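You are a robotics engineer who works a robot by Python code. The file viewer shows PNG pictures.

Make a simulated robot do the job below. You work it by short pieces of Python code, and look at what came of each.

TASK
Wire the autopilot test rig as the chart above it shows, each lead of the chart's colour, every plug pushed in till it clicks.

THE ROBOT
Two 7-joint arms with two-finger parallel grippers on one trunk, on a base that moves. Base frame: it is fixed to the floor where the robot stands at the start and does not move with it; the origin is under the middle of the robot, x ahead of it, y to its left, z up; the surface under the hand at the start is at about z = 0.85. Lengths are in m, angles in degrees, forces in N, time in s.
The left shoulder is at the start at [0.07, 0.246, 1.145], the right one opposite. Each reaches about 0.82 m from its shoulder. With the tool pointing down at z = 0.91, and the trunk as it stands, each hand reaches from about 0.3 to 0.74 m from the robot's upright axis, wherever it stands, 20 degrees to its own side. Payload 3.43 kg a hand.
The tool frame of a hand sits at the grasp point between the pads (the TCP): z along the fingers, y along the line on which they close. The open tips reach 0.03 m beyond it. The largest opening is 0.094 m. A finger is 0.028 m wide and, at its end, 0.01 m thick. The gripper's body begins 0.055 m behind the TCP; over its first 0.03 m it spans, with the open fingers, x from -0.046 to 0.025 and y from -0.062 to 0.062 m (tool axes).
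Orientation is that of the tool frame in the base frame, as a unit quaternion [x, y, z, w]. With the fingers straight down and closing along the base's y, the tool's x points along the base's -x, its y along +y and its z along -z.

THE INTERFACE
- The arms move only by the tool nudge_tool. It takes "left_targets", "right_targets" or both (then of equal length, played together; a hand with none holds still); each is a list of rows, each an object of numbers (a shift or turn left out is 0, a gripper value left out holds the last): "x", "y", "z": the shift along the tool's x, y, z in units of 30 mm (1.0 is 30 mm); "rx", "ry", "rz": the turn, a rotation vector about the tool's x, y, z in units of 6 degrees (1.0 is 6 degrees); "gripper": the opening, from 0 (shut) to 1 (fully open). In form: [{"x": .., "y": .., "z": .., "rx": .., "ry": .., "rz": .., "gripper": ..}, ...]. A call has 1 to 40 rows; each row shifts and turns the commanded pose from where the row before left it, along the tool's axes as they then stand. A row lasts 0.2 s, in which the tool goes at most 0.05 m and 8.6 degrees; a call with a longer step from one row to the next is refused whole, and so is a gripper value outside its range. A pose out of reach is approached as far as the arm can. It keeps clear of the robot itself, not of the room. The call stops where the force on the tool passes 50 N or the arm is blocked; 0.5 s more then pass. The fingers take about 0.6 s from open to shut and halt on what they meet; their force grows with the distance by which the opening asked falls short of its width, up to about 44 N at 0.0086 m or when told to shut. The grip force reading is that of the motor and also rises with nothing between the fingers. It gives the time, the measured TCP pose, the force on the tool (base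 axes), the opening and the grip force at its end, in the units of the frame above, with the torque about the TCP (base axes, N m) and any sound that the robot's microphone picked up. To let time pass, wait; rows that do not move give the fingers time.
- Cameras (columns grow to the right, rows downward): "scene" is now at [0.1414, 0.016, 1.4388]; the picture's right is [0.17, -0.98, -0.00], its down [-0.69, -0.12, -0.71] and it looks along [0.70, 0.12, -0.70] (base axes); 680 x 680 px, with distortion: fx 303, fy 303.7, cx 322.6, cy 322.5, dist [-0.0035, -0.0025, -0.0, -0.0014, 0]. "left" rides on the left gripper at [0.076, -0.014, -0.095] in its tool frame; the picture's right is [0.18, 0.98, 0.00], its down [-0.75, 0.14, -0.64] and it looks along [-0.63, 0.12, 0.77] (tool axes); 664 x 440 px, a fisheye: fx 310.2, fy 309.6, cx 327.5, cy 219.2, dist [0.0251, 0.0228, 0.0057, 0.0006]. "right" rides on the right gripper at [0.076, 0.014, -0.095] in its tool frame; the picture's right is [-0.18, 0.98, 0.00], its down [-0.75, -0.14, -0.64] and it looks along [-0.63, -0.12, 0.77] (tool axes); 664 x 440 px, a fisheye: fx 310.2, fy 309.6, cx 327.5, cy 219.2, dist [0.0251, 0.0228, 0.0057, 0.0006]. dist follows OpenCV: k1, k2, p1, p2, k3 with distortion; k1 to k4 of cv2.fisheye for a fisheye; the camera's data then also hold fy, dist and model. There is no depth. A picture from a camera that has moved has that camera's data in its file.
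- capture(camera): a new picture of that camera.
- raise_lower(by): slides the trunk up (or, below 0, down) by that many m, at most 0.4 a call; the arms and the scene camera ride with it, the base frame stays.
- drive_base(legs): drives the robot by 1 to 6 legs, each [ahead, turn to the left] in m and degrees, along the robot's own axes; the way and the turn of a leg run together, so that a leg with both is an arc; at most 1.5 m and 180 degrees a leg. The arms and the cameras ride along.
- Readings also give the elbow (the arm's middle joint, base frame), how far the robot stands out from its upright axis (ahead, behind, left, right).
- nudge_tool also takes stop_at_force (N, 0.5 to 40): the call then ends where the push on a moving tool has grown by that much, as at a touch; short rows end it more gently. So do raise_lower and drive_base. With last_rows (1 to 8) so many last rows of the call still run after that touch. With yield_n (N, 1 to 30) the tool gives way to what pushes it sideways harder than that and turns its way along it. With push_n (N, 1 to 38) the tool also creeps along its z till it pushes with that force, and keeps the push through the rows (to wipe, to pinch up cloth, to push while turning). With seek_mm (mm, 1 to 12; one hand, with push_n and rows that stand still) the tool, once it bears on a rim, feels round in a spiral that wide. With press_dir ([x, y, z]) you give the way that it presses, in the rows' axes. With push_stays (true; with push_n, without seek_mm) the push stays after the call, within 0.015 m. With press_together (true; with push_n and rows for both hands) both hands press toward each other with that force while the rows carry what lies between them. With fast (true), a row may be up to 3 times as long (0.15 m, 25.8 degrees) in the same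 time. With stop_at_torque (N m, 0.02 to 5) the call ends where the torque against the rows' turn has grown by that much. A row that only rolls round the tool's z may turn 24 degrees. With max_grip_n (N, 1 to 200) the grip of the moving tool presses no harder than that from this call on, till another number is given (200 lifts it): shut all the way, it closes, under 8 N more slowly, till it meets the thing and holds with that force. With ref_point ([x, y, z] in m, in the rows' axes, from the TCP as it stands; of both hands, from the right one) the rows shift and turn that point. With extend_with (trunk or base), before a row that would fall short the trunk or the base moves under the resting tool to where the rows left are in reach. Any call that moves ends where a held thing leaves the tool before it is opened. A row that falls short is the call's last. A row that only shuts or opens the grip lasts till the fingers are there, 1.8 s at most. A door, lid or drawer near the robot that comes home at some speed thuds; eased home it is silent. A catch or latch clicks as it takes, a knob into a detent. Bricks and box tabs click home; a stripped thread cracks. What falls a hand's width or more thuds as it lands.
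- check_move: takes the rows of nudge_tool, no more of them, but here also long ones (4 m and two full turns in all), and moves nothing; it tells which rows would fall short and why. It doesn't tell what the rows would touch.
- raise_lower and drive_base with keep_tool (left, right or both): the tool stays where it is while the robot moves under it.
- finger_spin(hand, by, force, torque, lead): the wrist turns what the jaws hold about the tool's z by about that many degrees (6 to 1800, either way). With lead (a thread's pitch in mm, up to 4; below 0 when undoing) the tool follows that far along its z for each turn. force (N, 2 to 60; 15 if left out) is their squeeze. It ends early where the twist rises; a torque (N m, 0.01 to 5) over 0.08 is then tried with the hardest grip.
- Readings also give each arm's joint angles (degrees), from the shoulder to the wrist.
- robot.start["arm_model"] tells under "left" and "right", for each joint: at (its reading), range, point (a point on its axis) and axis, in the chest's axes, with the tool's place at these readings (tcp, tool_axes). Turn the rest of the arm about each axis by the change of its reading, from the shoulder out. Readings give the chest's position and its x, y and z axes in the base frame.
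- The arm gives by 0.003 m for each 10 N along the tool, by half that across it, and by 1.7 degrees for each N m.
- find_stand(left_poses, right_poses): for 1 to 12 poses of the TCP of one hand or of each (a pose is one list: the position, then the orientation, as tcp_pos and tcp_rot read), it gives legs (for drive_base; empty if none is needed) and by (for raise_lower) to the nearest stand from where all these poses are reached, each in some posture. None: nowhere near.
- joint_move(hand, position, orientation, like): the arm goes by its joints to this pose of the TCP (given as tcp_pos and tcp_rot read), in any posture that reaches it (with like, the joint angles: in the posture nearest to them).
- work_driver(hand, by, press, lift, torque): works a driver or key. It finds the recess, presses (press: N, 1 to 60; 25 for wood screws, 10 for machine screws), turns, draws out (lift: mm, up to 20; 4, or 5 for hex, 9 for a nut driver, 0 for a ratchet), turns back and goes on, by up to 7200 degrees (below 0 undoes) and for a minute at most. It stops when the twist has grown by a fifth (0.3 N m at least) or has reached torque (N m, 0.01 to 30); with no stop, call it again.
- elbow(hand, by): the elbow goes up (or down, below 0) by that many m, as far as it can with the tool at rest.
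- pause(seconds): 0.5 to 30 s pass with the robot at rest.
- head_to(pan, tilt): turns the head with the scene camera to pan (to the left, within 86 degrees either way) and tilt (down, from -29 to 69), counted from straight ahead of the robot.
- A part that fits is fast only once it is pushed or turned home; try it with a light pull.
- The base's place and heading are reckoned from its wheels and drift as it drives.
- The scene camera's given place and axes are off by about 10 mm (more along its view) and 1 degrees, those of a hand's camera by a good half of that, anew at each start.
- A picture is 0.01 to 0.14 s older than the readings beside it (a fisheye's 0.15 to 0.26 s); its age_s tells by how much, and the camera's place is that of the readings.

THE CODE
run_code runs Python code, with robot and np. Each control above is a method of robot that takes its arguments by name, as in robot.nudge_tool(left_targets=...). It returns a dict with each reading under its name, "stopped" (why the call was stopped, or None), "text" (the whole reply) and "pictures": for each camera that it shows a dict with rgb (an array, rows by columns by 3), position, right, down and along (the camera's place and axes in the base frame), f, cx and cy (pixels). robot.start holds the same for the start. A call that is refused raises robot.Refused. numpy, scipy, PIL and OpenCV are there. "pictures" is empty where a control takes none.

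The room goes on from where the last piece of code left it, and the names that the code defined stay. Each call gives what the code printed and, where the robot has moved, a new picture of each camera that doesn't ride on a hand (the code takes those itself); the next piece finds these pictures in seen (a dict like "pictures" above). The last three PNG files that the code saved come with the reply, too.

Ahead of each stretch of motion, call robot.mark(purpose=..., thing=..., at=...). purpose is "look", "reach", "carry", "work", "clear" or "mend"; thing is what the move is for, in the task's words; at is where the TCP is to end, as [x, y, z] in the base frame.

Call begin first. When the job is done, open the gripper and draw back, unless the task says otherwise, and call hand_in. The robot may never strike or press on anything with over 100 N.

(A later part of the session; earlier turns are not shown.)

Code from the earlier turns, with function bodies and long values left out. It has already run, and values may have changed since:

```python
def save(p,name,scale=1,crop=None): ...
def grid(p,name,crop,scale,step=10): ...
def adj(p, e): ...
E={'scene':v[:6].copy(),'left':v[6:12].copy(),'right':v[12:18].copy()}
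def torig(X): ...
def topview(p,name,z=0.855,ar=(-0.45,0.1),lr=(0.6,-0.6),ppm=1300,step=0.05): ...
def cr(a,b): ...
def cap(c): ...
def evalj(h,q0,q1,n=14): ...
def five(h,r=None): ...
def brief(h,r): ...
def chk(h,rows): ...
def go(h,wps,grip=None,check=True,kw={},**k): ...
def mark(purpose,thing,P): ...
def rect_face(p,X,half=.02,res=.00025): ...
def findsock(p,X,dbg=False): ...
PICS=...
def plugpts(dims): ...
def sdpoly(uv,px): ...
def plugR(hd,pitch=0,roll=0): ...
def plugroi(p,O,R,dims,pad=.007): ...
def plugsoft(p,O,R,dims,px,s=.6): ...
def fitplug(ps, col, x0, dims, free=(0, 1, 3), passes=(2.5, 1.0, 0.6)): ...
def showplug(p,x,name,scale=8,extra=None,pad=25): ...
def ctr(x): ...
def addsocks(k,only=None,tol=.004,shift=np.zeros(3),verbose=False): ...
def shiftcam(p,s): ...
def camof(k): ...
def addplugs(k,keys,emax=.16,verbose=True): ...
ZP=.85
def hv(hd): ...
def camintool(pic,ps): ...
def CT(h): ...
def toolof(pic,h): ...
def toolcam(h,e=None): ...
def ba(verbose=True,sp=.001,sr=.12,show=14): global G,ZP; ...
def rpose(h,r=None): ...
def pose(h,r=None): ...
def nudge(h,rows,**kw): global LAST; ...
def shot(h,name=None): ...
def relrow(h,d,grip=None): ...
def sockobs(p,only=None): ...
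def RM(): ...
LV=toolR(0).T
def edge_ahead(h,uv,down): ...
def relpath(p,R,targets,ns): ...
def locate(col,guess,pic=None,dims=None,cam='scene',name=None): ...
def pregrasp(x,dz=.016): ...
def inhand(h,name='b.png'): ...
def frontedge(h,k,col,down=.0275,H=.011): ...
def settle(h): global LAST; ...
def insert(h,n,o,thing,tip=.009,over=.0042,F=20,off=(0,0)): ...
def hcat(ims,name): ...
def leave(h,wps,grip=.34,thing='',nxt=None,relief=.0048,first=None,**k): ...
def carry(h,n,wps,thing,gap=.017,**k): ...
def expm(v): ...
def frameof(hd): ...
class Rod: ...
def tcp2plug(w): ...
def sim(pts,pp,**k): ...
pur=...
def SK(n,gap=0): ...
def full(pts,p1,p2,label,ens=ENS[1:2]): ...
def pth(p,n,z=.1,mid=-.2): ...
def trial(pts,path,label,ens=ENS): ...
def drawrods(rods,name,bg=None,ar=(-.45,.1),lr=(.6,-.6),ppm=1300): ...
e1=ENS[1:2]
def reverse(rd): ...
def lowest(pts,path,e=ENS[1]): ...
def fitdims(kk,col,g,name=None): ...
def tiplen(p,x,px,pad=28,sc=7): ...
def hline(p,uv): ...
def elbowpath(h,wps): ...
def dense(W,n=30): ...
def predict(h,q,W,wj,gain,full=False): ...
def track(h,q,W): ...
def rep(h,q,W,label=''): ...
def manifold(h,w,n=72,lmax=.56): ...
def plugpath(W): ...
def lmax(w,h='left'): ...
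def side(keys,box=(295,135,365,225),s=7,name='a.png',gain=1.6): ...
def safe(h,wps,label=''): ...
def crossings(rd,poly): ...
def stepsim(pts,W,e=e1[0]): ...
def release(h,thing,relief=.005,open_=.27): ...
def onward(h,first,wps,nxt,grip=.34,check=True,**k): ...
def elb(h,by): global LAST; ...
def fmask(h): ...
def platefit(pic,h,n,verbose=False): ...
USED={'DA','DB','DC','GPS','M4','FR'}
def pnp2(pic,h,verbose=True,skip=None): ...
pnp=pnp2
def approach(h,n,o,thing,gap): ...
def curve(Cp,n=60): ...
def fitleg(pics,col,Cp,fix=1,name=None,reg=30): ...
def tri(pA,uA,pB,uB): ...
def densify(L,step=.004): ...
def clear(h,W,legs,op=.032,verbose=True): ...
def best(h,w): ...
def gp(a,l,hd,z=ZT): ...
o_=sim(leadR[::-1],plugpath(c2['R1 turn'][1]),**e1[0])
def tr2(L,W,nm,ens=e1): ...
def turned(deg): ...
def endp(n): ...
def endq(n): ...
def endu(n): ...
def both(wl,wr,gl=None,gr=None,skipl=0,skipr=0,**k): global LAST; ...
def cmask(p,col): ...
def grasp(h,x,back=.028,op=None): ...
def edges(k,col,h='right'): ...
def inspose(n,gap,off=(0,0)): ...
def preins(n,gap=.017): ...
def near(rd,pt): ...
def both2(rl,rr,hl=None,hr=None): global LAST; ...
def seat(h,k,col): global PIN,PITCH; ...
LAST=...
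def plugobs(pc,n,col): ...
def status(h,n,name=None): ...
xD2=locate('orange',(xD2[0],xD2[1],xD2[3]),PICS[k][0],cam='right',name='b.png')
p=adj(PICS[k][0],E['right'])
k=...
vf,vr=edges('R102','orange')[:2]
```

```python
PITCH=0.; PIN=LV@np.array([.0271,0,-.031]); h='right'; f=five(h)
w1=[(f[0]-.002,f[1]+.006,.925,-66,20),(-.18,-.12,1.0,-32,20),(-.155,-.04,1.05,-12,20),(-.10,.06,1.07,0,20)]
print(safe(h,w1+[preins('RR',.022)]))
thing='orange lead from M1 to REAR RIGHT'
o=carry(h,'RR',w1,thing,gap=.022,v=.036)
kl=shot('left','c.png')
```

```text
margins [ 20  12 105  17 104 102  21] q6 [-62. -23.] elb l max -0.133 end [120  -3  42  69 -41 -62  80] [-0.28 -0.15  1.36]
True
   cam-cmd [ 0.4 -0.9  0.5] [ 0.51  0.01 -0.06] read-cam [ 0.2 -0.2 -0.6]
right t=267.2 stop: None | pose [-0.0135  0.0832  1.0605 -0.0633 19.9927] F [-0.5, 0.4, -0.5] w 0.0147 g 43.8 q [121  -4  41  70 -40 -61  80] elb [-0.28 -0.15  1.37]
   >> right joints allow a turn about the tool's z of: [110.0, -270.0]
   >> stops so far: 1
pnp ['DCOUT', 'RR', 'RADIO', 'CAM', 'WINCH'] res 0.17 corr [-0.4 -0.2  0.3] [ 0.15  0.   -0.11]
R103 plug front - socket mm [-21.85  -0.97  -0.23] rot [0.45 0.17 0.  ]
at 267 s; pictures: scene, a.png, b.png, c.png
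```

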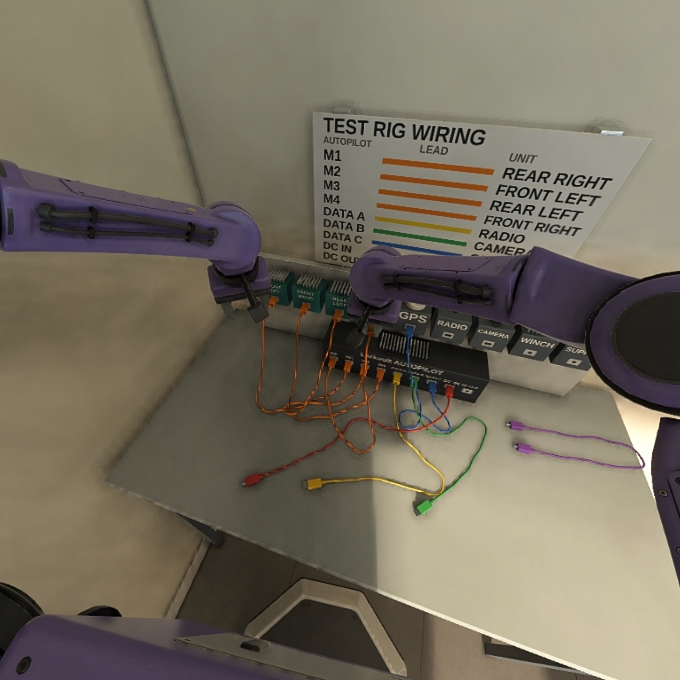

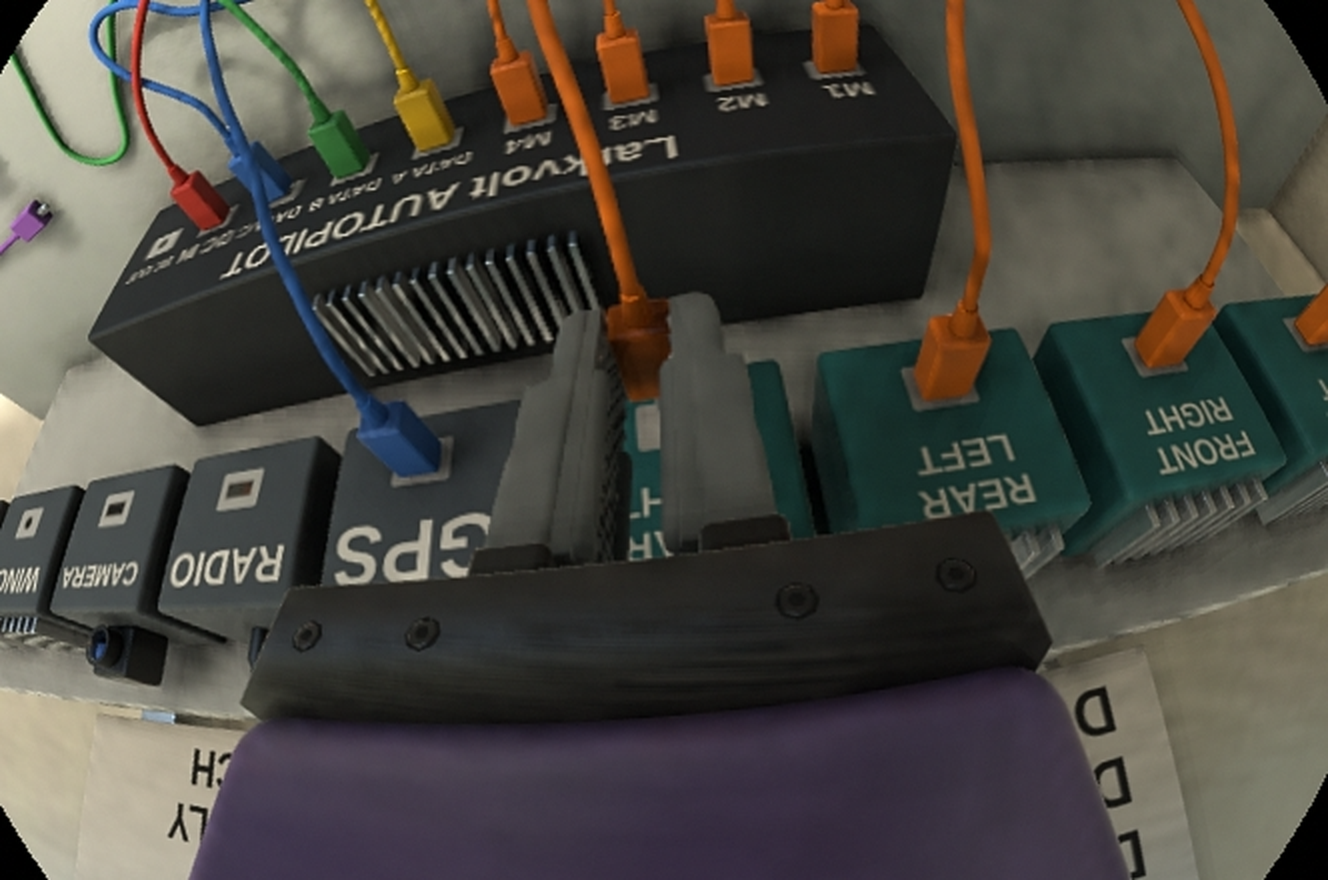

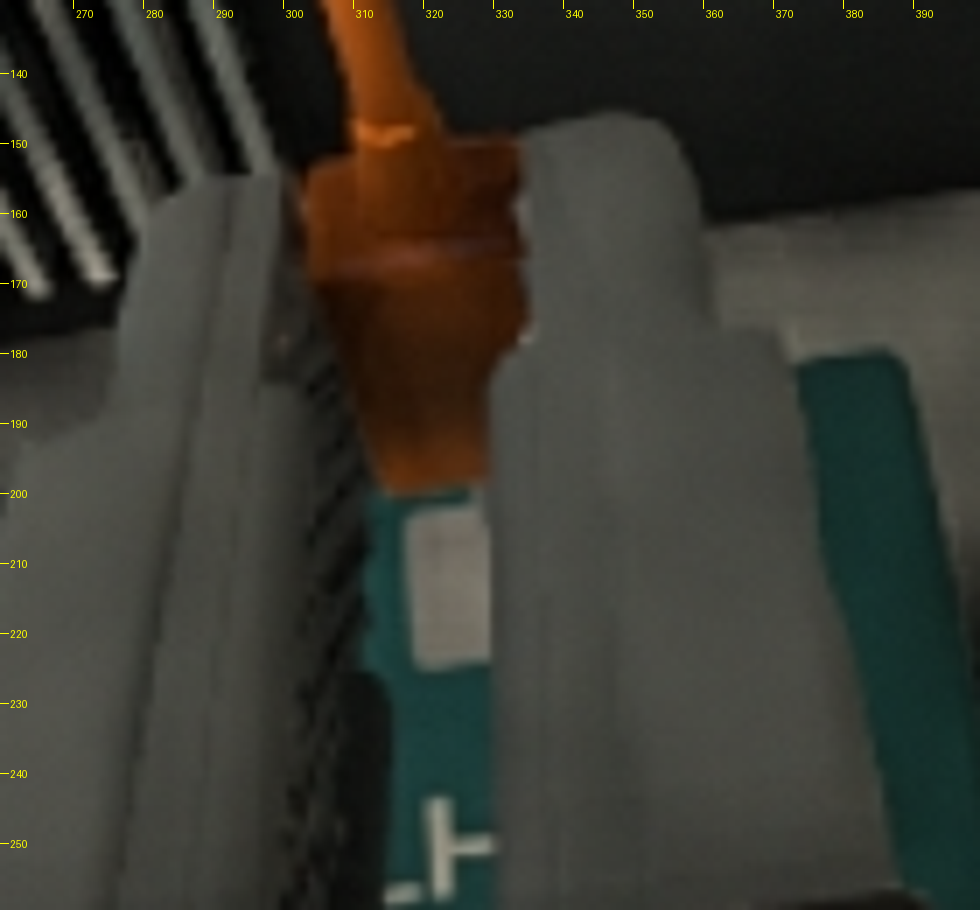

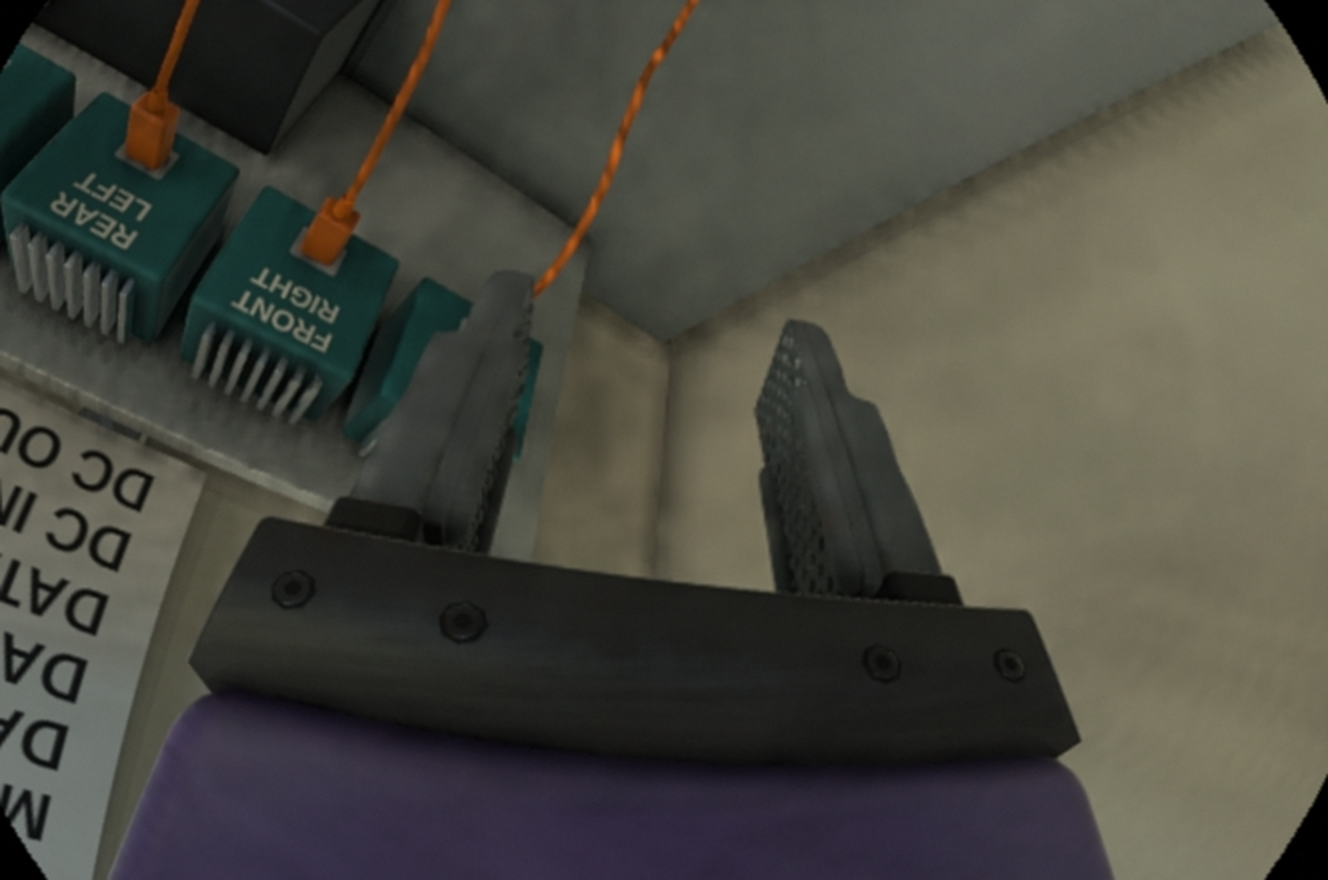

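```python
o=approach(h,'RR',o,thing,.0175); grid(PICS[o[3]][0],'b.png',(260,130,400,260),7,10)
```

```text
cam-cmd [-0.1 -0.4  0.7] [-0.11  0.14 -0.01] read-cam [ 1.1  0.4 -1.6]
right t=268.5 stop: None | pose [-0.0094  0.0839  1.0614 -0.0772 20.0151] F [-0.1, -0.2, 0.4] w 0.0147 g 43.9 q [120  -4  41  68 -40 -62  79] elb [-0.28 -0.15  1.36]
   >> right joints allow a turn about the tool's z of: [110.0, -260.0]
   >> stops so far: 1
pnp ['DCOUT', 'RADIO', 'CAM'] res 0.08 corr [-0.1 -0.4  1.1] [ 0.04  0.04 -0.04]
R105 plug front - socket mm [-16.8   -0.25   0.32] rot [-0.05  0.03 -0.02]
at 269 s; pictures: scene, b.png
```

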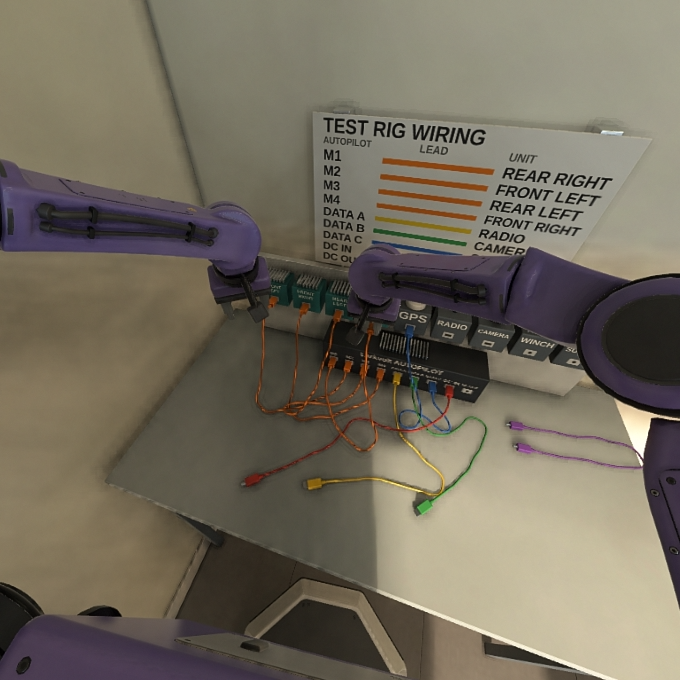

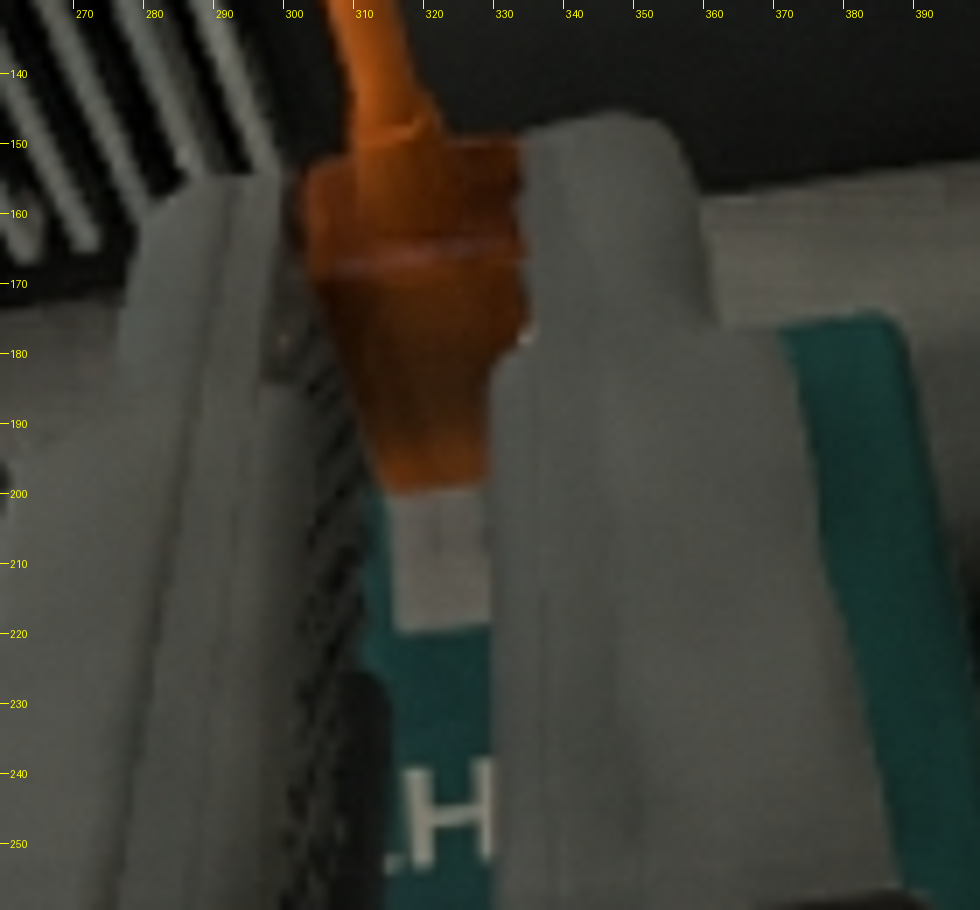

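```python
o=insert(h,'RR',o,thing,tip=.013,over=.007,F=22)
```

```text
cam-cmd [-7.4  1.5 -0.2] [-0.12  0.56  0.22] read-cam [ 0.9 -0.6 -0. ]
right t=272.3 stop: None | pose [ 0.007   0.0856  1.0608  0.1676 19.4833] F [-11.5, -3.8, 0.5] w 0.0147 g 44.5 q [116  -5  43  60 -39 -66  76] elb [-0.27 -0.15  1.35]
   >> right joints allow a turn about the tool's z of: [110.0, -260.0]
   >> heard: snap
   >> stops so far: 1
pnp ['DCOUT', 'RADIO', 'CAM'] res 0.13 corr [-0.5  0.   0.7] [ 0.04 -0.02  0.01]
R106 plug front - socket mm [-0.91  0.9   0.05] rot [-0.11  0.56  0.15]
at 272 s; pictures: scene, b.png
```

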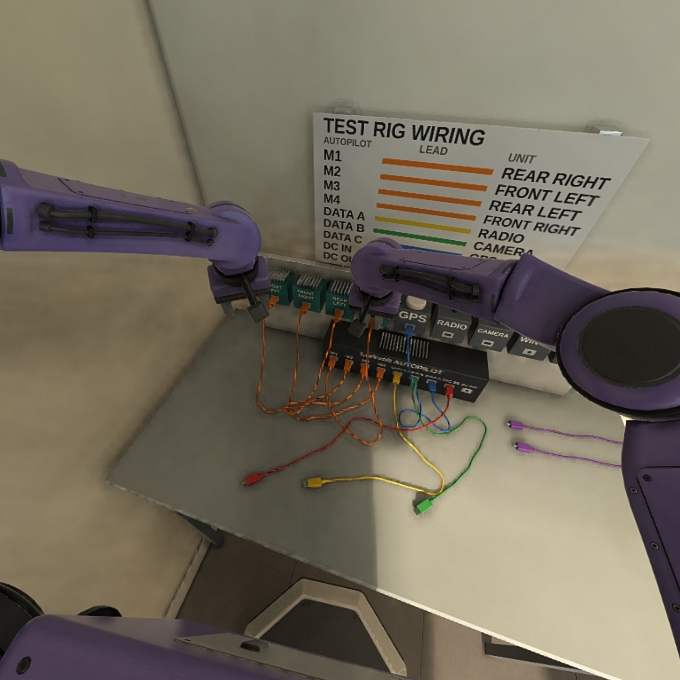

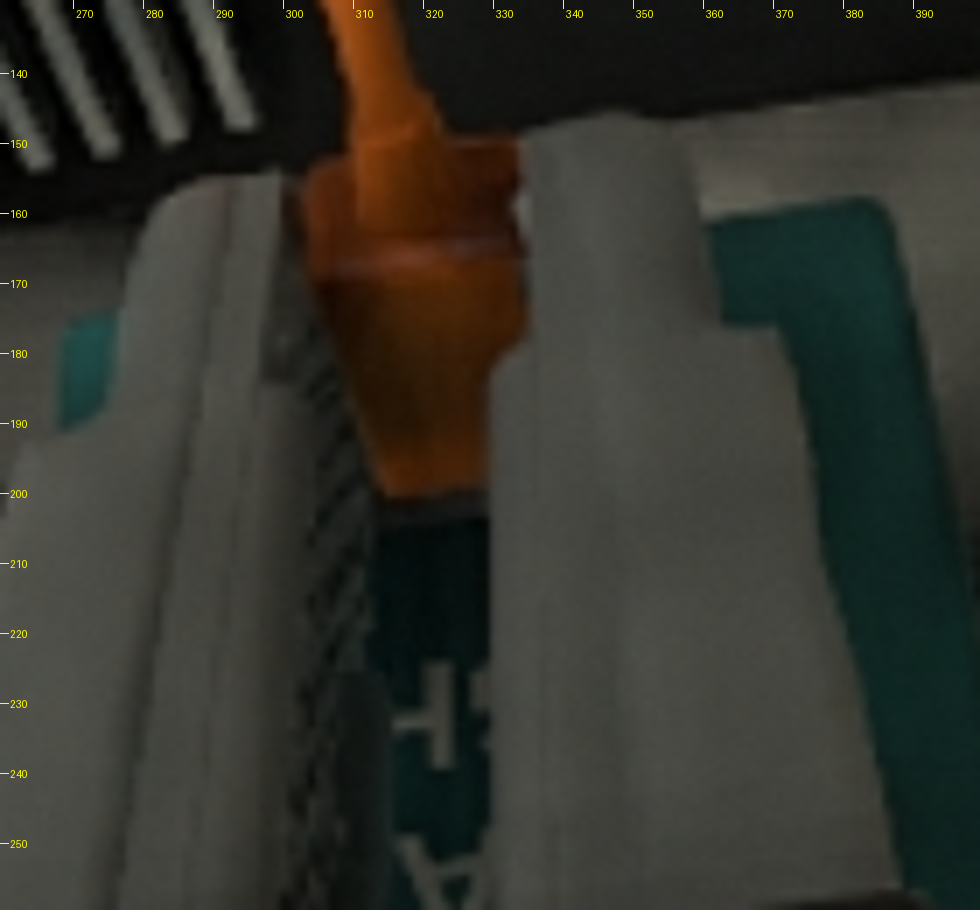

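```python
USED.add('RR'); sc=cap('scene')
xP1=locate('purple',(-.087,-.287,93),sc,name='b.png'); xP2=locate('purple',(-.037,-.278,99),sc)
topview(adj(sc,E['scene']),'a.png',ZP,(-.42,.06),(.35,-.58),1400)
print(np.round(pur,3)[[0,-1]],len(pur), np.linalg.norm(np.diff(pur,axis=0),axis=1).sum())
```

```text
plug purple [-0.0877 -0.2867] head 94.4 err 0.17
plug purple [-0.0362 -0.2774] head 98.1 err 0.18
[[-0.087 -0.283]
 [-0.036 -0.275]] 13 0.5804794174055573
at 272 s; pictures: b.png, a.png
```

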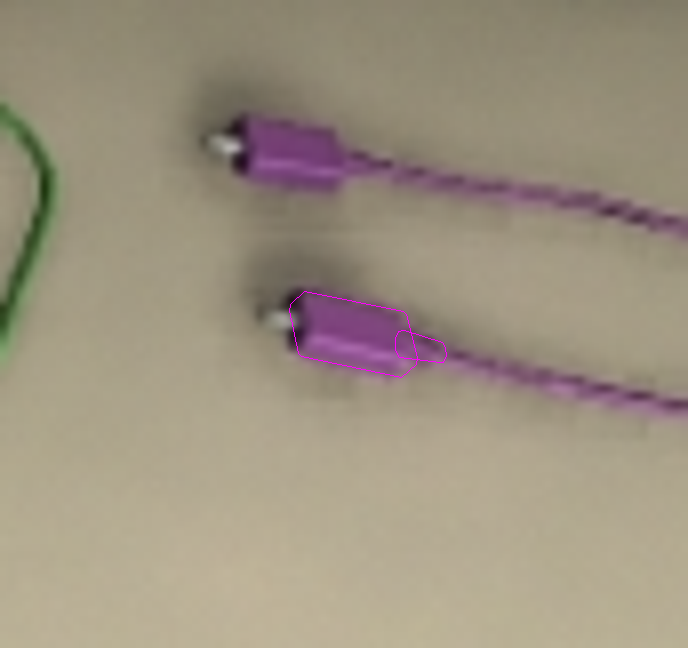

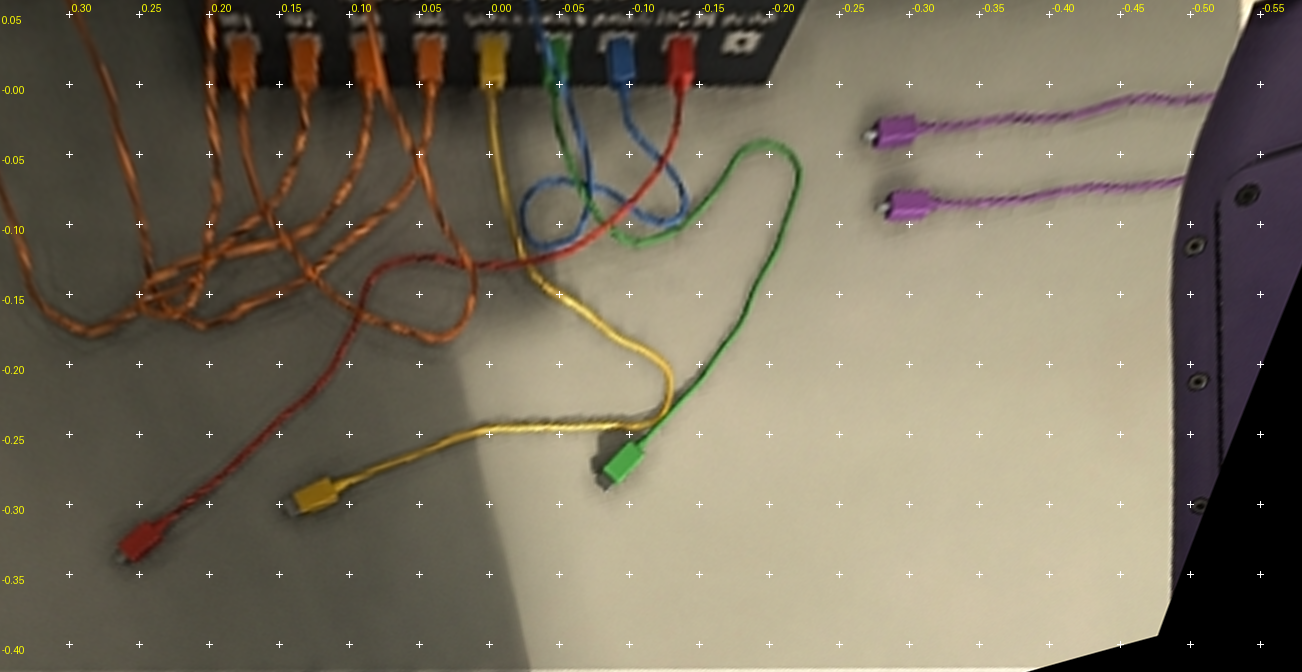

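```python
f=five(h); first=(f[0]-.0215,f[1],f[2]+.036,f[3],f[4])
W=[first,(-.07,-.02,1.105,20,20),(-.095,-.22,1.05,65,20),(-.088,-.305,.95,90,20),pregrasp(xP1)]
Q,el=rep(h,LAST['right_joint angles'],[tuple(f)]+W,'reach')
g=gp(xP1[0],xP1[1],xP1[3]); PIN=LV@np.array([.028,0,-.0278])
for nm,Wc in dict(A=[(g[0]-.004,g[1]+.002,.915,88,20),(-.135,-.27,.93,55,20),(-.13,-.20,.93,20,20),(-.09,-.172,.922,3,20)],
                  B=[(g[0]-.004,g[1]+.002,.915,88,20),(-.11,-.26,.925,55,20),(-.10,-.195,.925,18,20),(-.075,-.172,.922,2,20)]).items():
    WW=[g]+Wc+[preins('DCOUT',.02)]
    rep(h,Q[-1],WW,nm); rods=tr2(pur,WW+[preins('DCOUT',0)],nm)
    globals()['rod'+nm]=rods
drawrods(rodA+rodB,'a.png',ar=(-.35,.12),lr=(0,-.6),ppm=1600); print(e1)
```

```text
reach margins [ 34  18 102  33 108  94  93] q6 [-70. -56.] elb l max -0.146 end [103  64  45  83 -38 -64 -70] [-0.36 -0.45  1.25]
A margins [ 47  65 102  25  65 101  84] q6 [-63. -47.] elb l max -0.372 end [110  42  40 100 -89 -51  84] [-0.29 -0.37  1.3 ]
A [0.028, -0.248, 0.005, 38.0, 1.0] a range [-0.036  0.028] bight [-0.22 -0.32  0.  ]
B margins [ 48  61 102  31  69 101  85] q6 [-63. -39.] elb l max -0.357 end [114  38  34 100 -87 -46  84] [-0.29 -0.36  1.31]
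B [0.036, -0.233, 0.005, 46.0, 1.0] a range [-0.036  0.035] bight [-0.21 -0.34  0.  ]
[{'lam': 0.09, 'mu': 0.4, 'mp': 0.08}]
at 272 s; pictures: a.png
```

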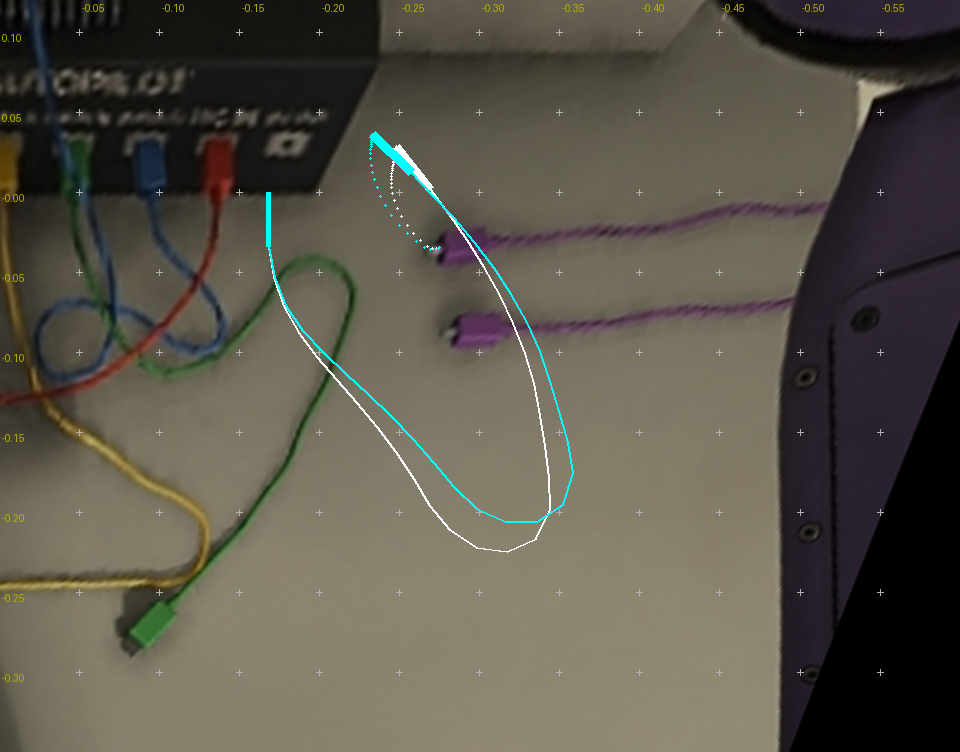

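```python
ens3=[dict(lam=.09,mu=.4,mp=.08),dict(lam=.07,mu=.5,mp=.12),dict(lam=.11,mu=.4,mp=.15)]
V=dict(C=[(g[0]-.010,g[1]-.002,.912,85,20),(-.16,-.30,.925,50,20),(-.18,-.24,.925,20,20),(-.12,-.178,.922,4,20)],
       D=[(g[0]-.010,g[1]-.004,.912,80,20),(-.15,-.32,.925,35,20),(-.16,-.26,.925,10,20),(-.10,-.18,.922,2,20)],
       E=[(g[0]-.010,g[1]-.002,.912,85,20),(-.19,-.30,.925,50,20),(-.22,-.24,.925,20,20),(-.14,-.178,.922,4,20)])
allr=[]
for nm,Wc in V.items():
    WW=[g]+Wc+[preins('DCOUT',.02)]
    rep(h,Q[-1],WW,nm); allr+=tr2(pur,WW+[preins('DCOUT',0)],nm,ens3)
drawrods(allr,'a.png',ar=(-.35,.12),lr=(0,-.6),ppm=1600)
```

```text
C margins [ 47  56 102  15  58 102  81] q6 [-62. -54.] elb l max -0.380 end [107  44  44 100 -90 -54  84] [-0.3  -0.38  1.29]
C [0.012, -0.283, 0.005, 22.0, 1.0] a range [-0.043  0.011] bight [-0.25 -0.28  0.  ]
C [-0.087, -0.268, 0.005, 56.0, 2.0] a range [-0.091 -0.035] bight [-0.27 -0.26  0.  ]
C [0.003, -0.29, 0.005, 5.0, 0.0] a range [-0.035  0.002] bight [-0.27 -0.24  0.  ]
D margins [ 45  55 102  19  60 102  82] q6 [-62. -53.] elb l max -0.378 end [108  44  43 100 -90 -53  84] [-0.29 -0.38  1.29]
D [0.018, -0.279, 0.005, 25.0, 1.0] a range [-0.035  0.017] bight [-0.25 -0.29  0.  ]
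D [-0.042, -0.288, 0.005, 97.0, 2.0] a range [-0.043 -0.035] bight [-0.19 -0.35  0.  ]
D [0.002, -0.293, 0.005, 4.0, 0.0] a range [-0.035  0.002] bight [-0.27 -0.24  0.  ]
E margins [ 47  46 102   8  54  99  78] q6 [-65. -54.] elb l max -0.380 end [107  44  44 100 -90 -54  84] [-0.3  -0.38  1.29]
E [0.007, -0.287, 0.005, 19.0, 1.0] a range [-0.043  0.006] bight [-0.26 -0.27  0.  ]
E [-0.068, -0.287, 0.005, 91.0, 2.0] a range [-0.071 -0.035] bight [-0.22 -0.33  0.  ]
E [-0.002, -0.296, 0.005, 2.0, 0.0] a range [-0.035 -0.003] bight [-0.27 -0.24  0.  ]
at 272 s; pictures: a.png
```

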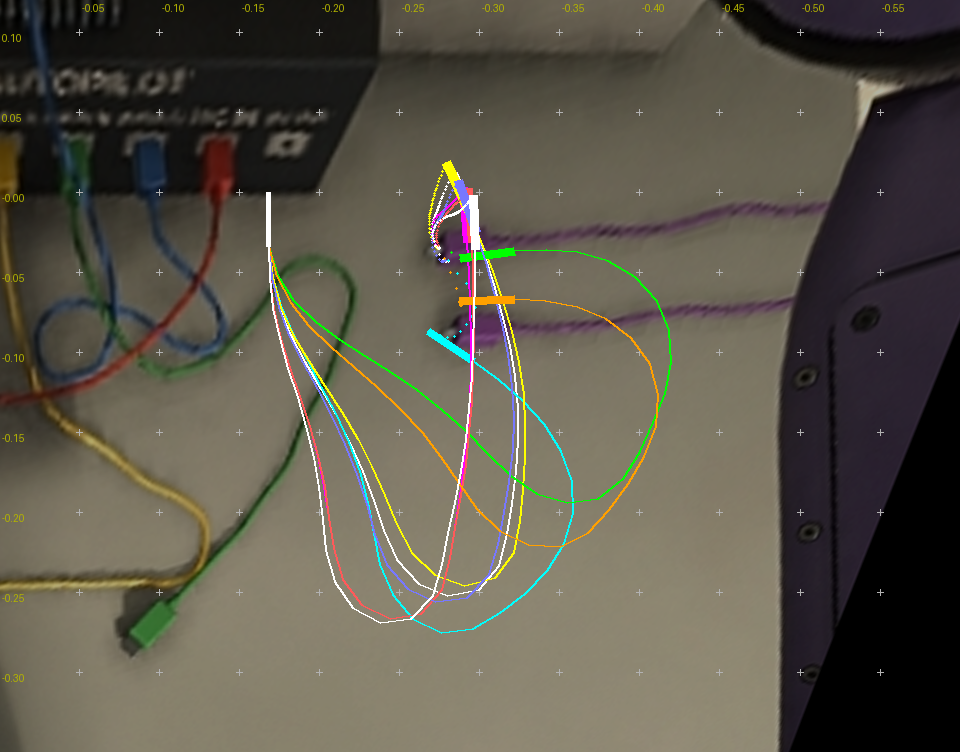

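```python
first=release(h,thing,relief=.0055)
thing='purple lead to DC OUT'
onward(h,first,W[1:],thing,grip=.34)
k=shot(h,'a.png'); x=locate('purple',(xP1[0],xP1[1],xP1[3]),PICS[k][0],cam=h,name='b.png')
```

```text
cam-cmd [ 7.5 -0.2 -1.4] [ 0.29 -0.57 -0.18] read-cam [ 0.7 -2.6 -0.6]
 margins [ 34  18 103  32 109  94  93] q6 [-70. -56.] elb l max -0.146 end [104  64  44  84 -38 -64 -70] [-0.36 -0.45  1.25]
   cam-cmd [ 0.3 -1.6  1.9] [-0.12  0.32  0.21] read-cam [ 0.7 -0.6 -0.6]
right t=277.5 stop: None | pose [-0.0853 -0.3162  0.9009 94.6246 19.905 ] F [-0.6, -0.2, 0.2] w 0.0316 g 0.1 q [105  64  43  83 -37 -64 -70] elb [-0.35 -0.45  1.26]
   >> right joints allow a turn about the tool's z of: [300.0, -110.0]
   >> stops so far: 1
plug purple [-0.0881 -0.2852] head 92.4 err 0.08
at 278 s; pictures: scene, a.png, b.png
```

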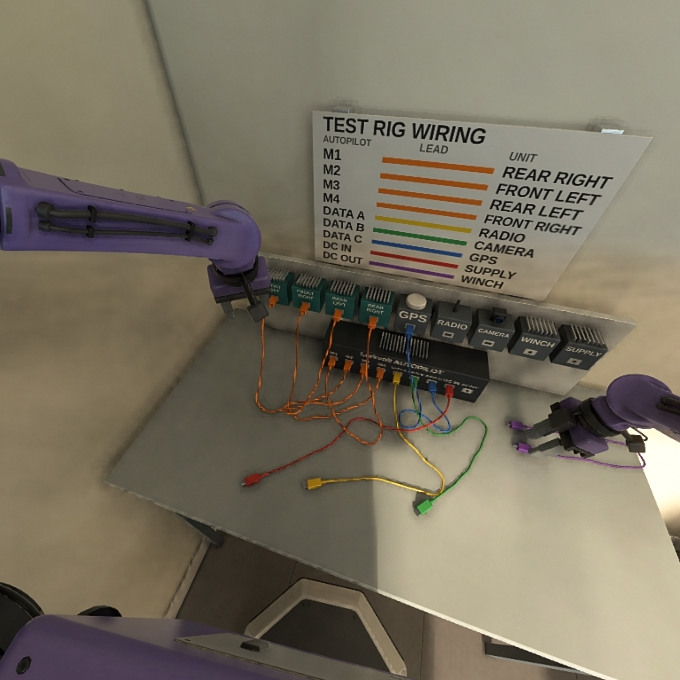

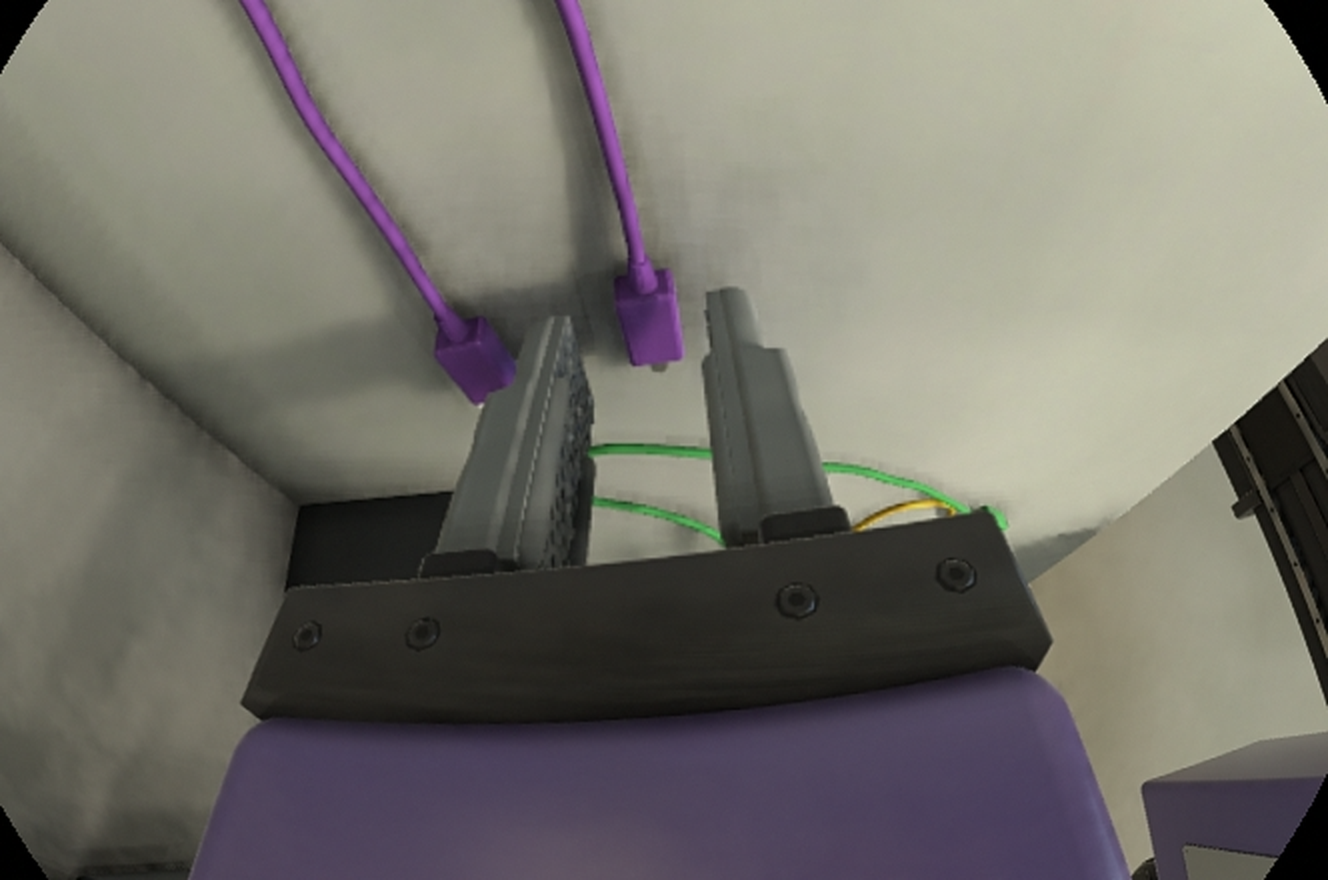

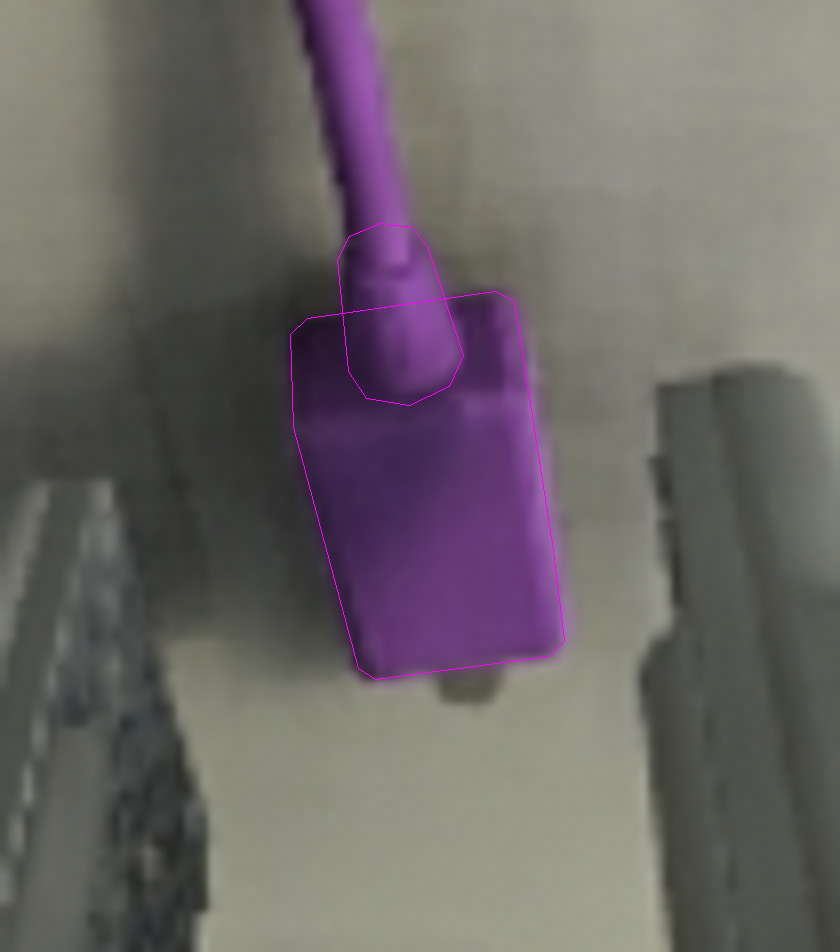

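```python
grasp(h,x,back=.028); settle(h); k=inhand(h); seat(h,k,'purple'); print(np.round(five(h),4))
```

```text
cam-cmd [ 2.4 -2.3  7.4] [-0.04  0.05 -0.  ] read-cam [ 1.2  0.1 -2.6]
right t=280.9 stop: None | pose [-0.0845 -0.3155  0.8848 92.4127 19.9589] F [0.4, 0.0, 0.1] w 0.0147 g 43.6 q [102  63  43  83 -37 -60 -70] elb [-0.35 -0.45  1.25]
   >> right joints allow a turn about the tool's z of: [300.0, -110.0]
   >> a touch in row 10; it went on from row 12
   >> stops so far: 1
front 0.0298 rear 0.0032 len 0.0266 -> pitch 0.0 [ 0.0302  0.     -0.0278]
[-0.0846 -0.3154  0.8845 92.4211 19.9427]
at 281 s; pictures: scene, b.png
```

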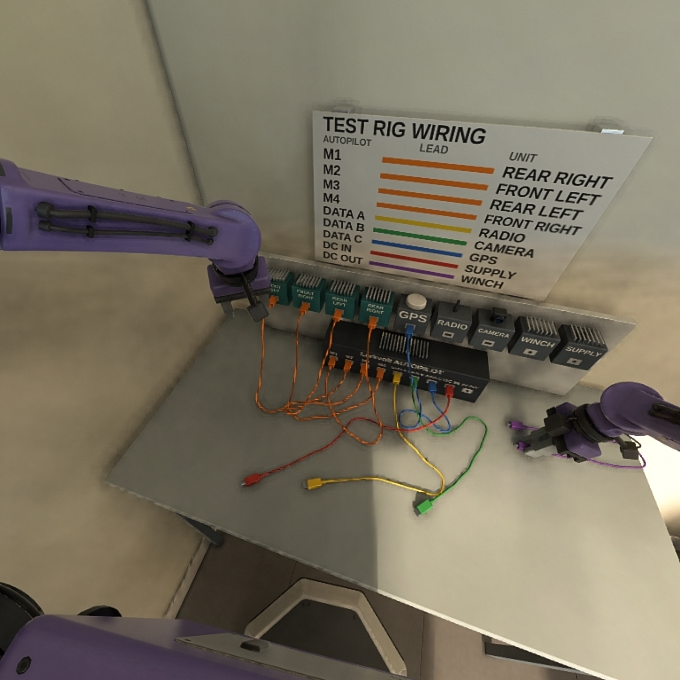

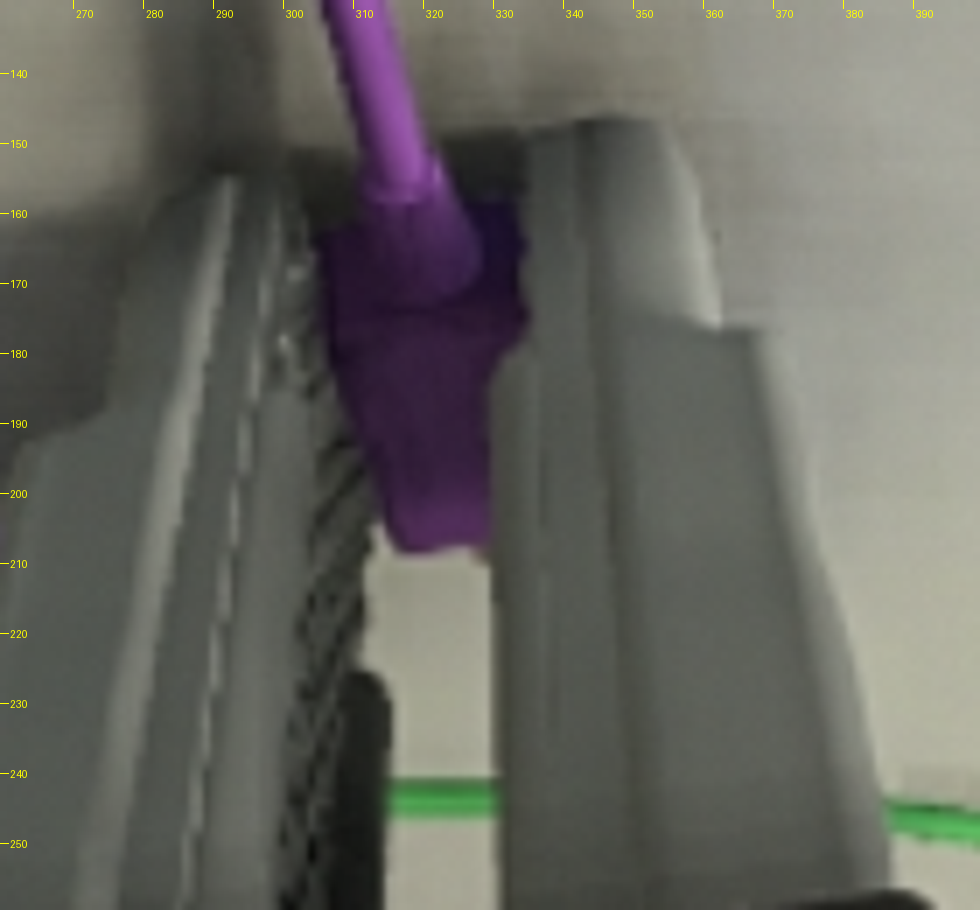

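```python
f=five(h); Wc=[(f[0]-.010,f[1]-.002,.912,84,20),(-.16,-.30,.925,50,20),(-.175,-.24,.927,20,20),(-.12,-.178,.924,4,20)]
print(safe(h,Wc+[preins('DCOUT',.02)]))
o=carry(h,'DCOUT',Wc,thing,gap=.020,v=.034)
```

```text
margins [ 43  55 104  16  59 104  81] q6 [-60. -53.] elb l max -0.379 end [109  44  42 101 -91 -53  85] [-0.29 -0.38  1.29]
True
   cam-cmd [-1.3  1.5  1.1] [ 0.07 -0.21  0.03] read-cam [ 0.7  0.4 -1.8]
right t=285.3 stop: None | pose [-0.0514 -0.1665  0.9219  0.0293 20.208 ] F [0.5, 0.6, -0.1] w 0.0147 g 43.2 q [110  44  42 102 -91 -52  86] elb [-0.29 -0.38  1.29]
   >> right joints allow a turn about the tool's z of: [80.0, -250.0]
   >> stops so far: 1
pnp ['DCOUT'] res 0.01 corr [-0.7 -1.   0. ] [ 0.03 -0.02 -0.  ]
R109 plug front - socket mm [-21.82   0.9    0.21] rot [ 0.06 -0.17  0.01]
at 285 s; pictures: scene, a.png, b.png
```

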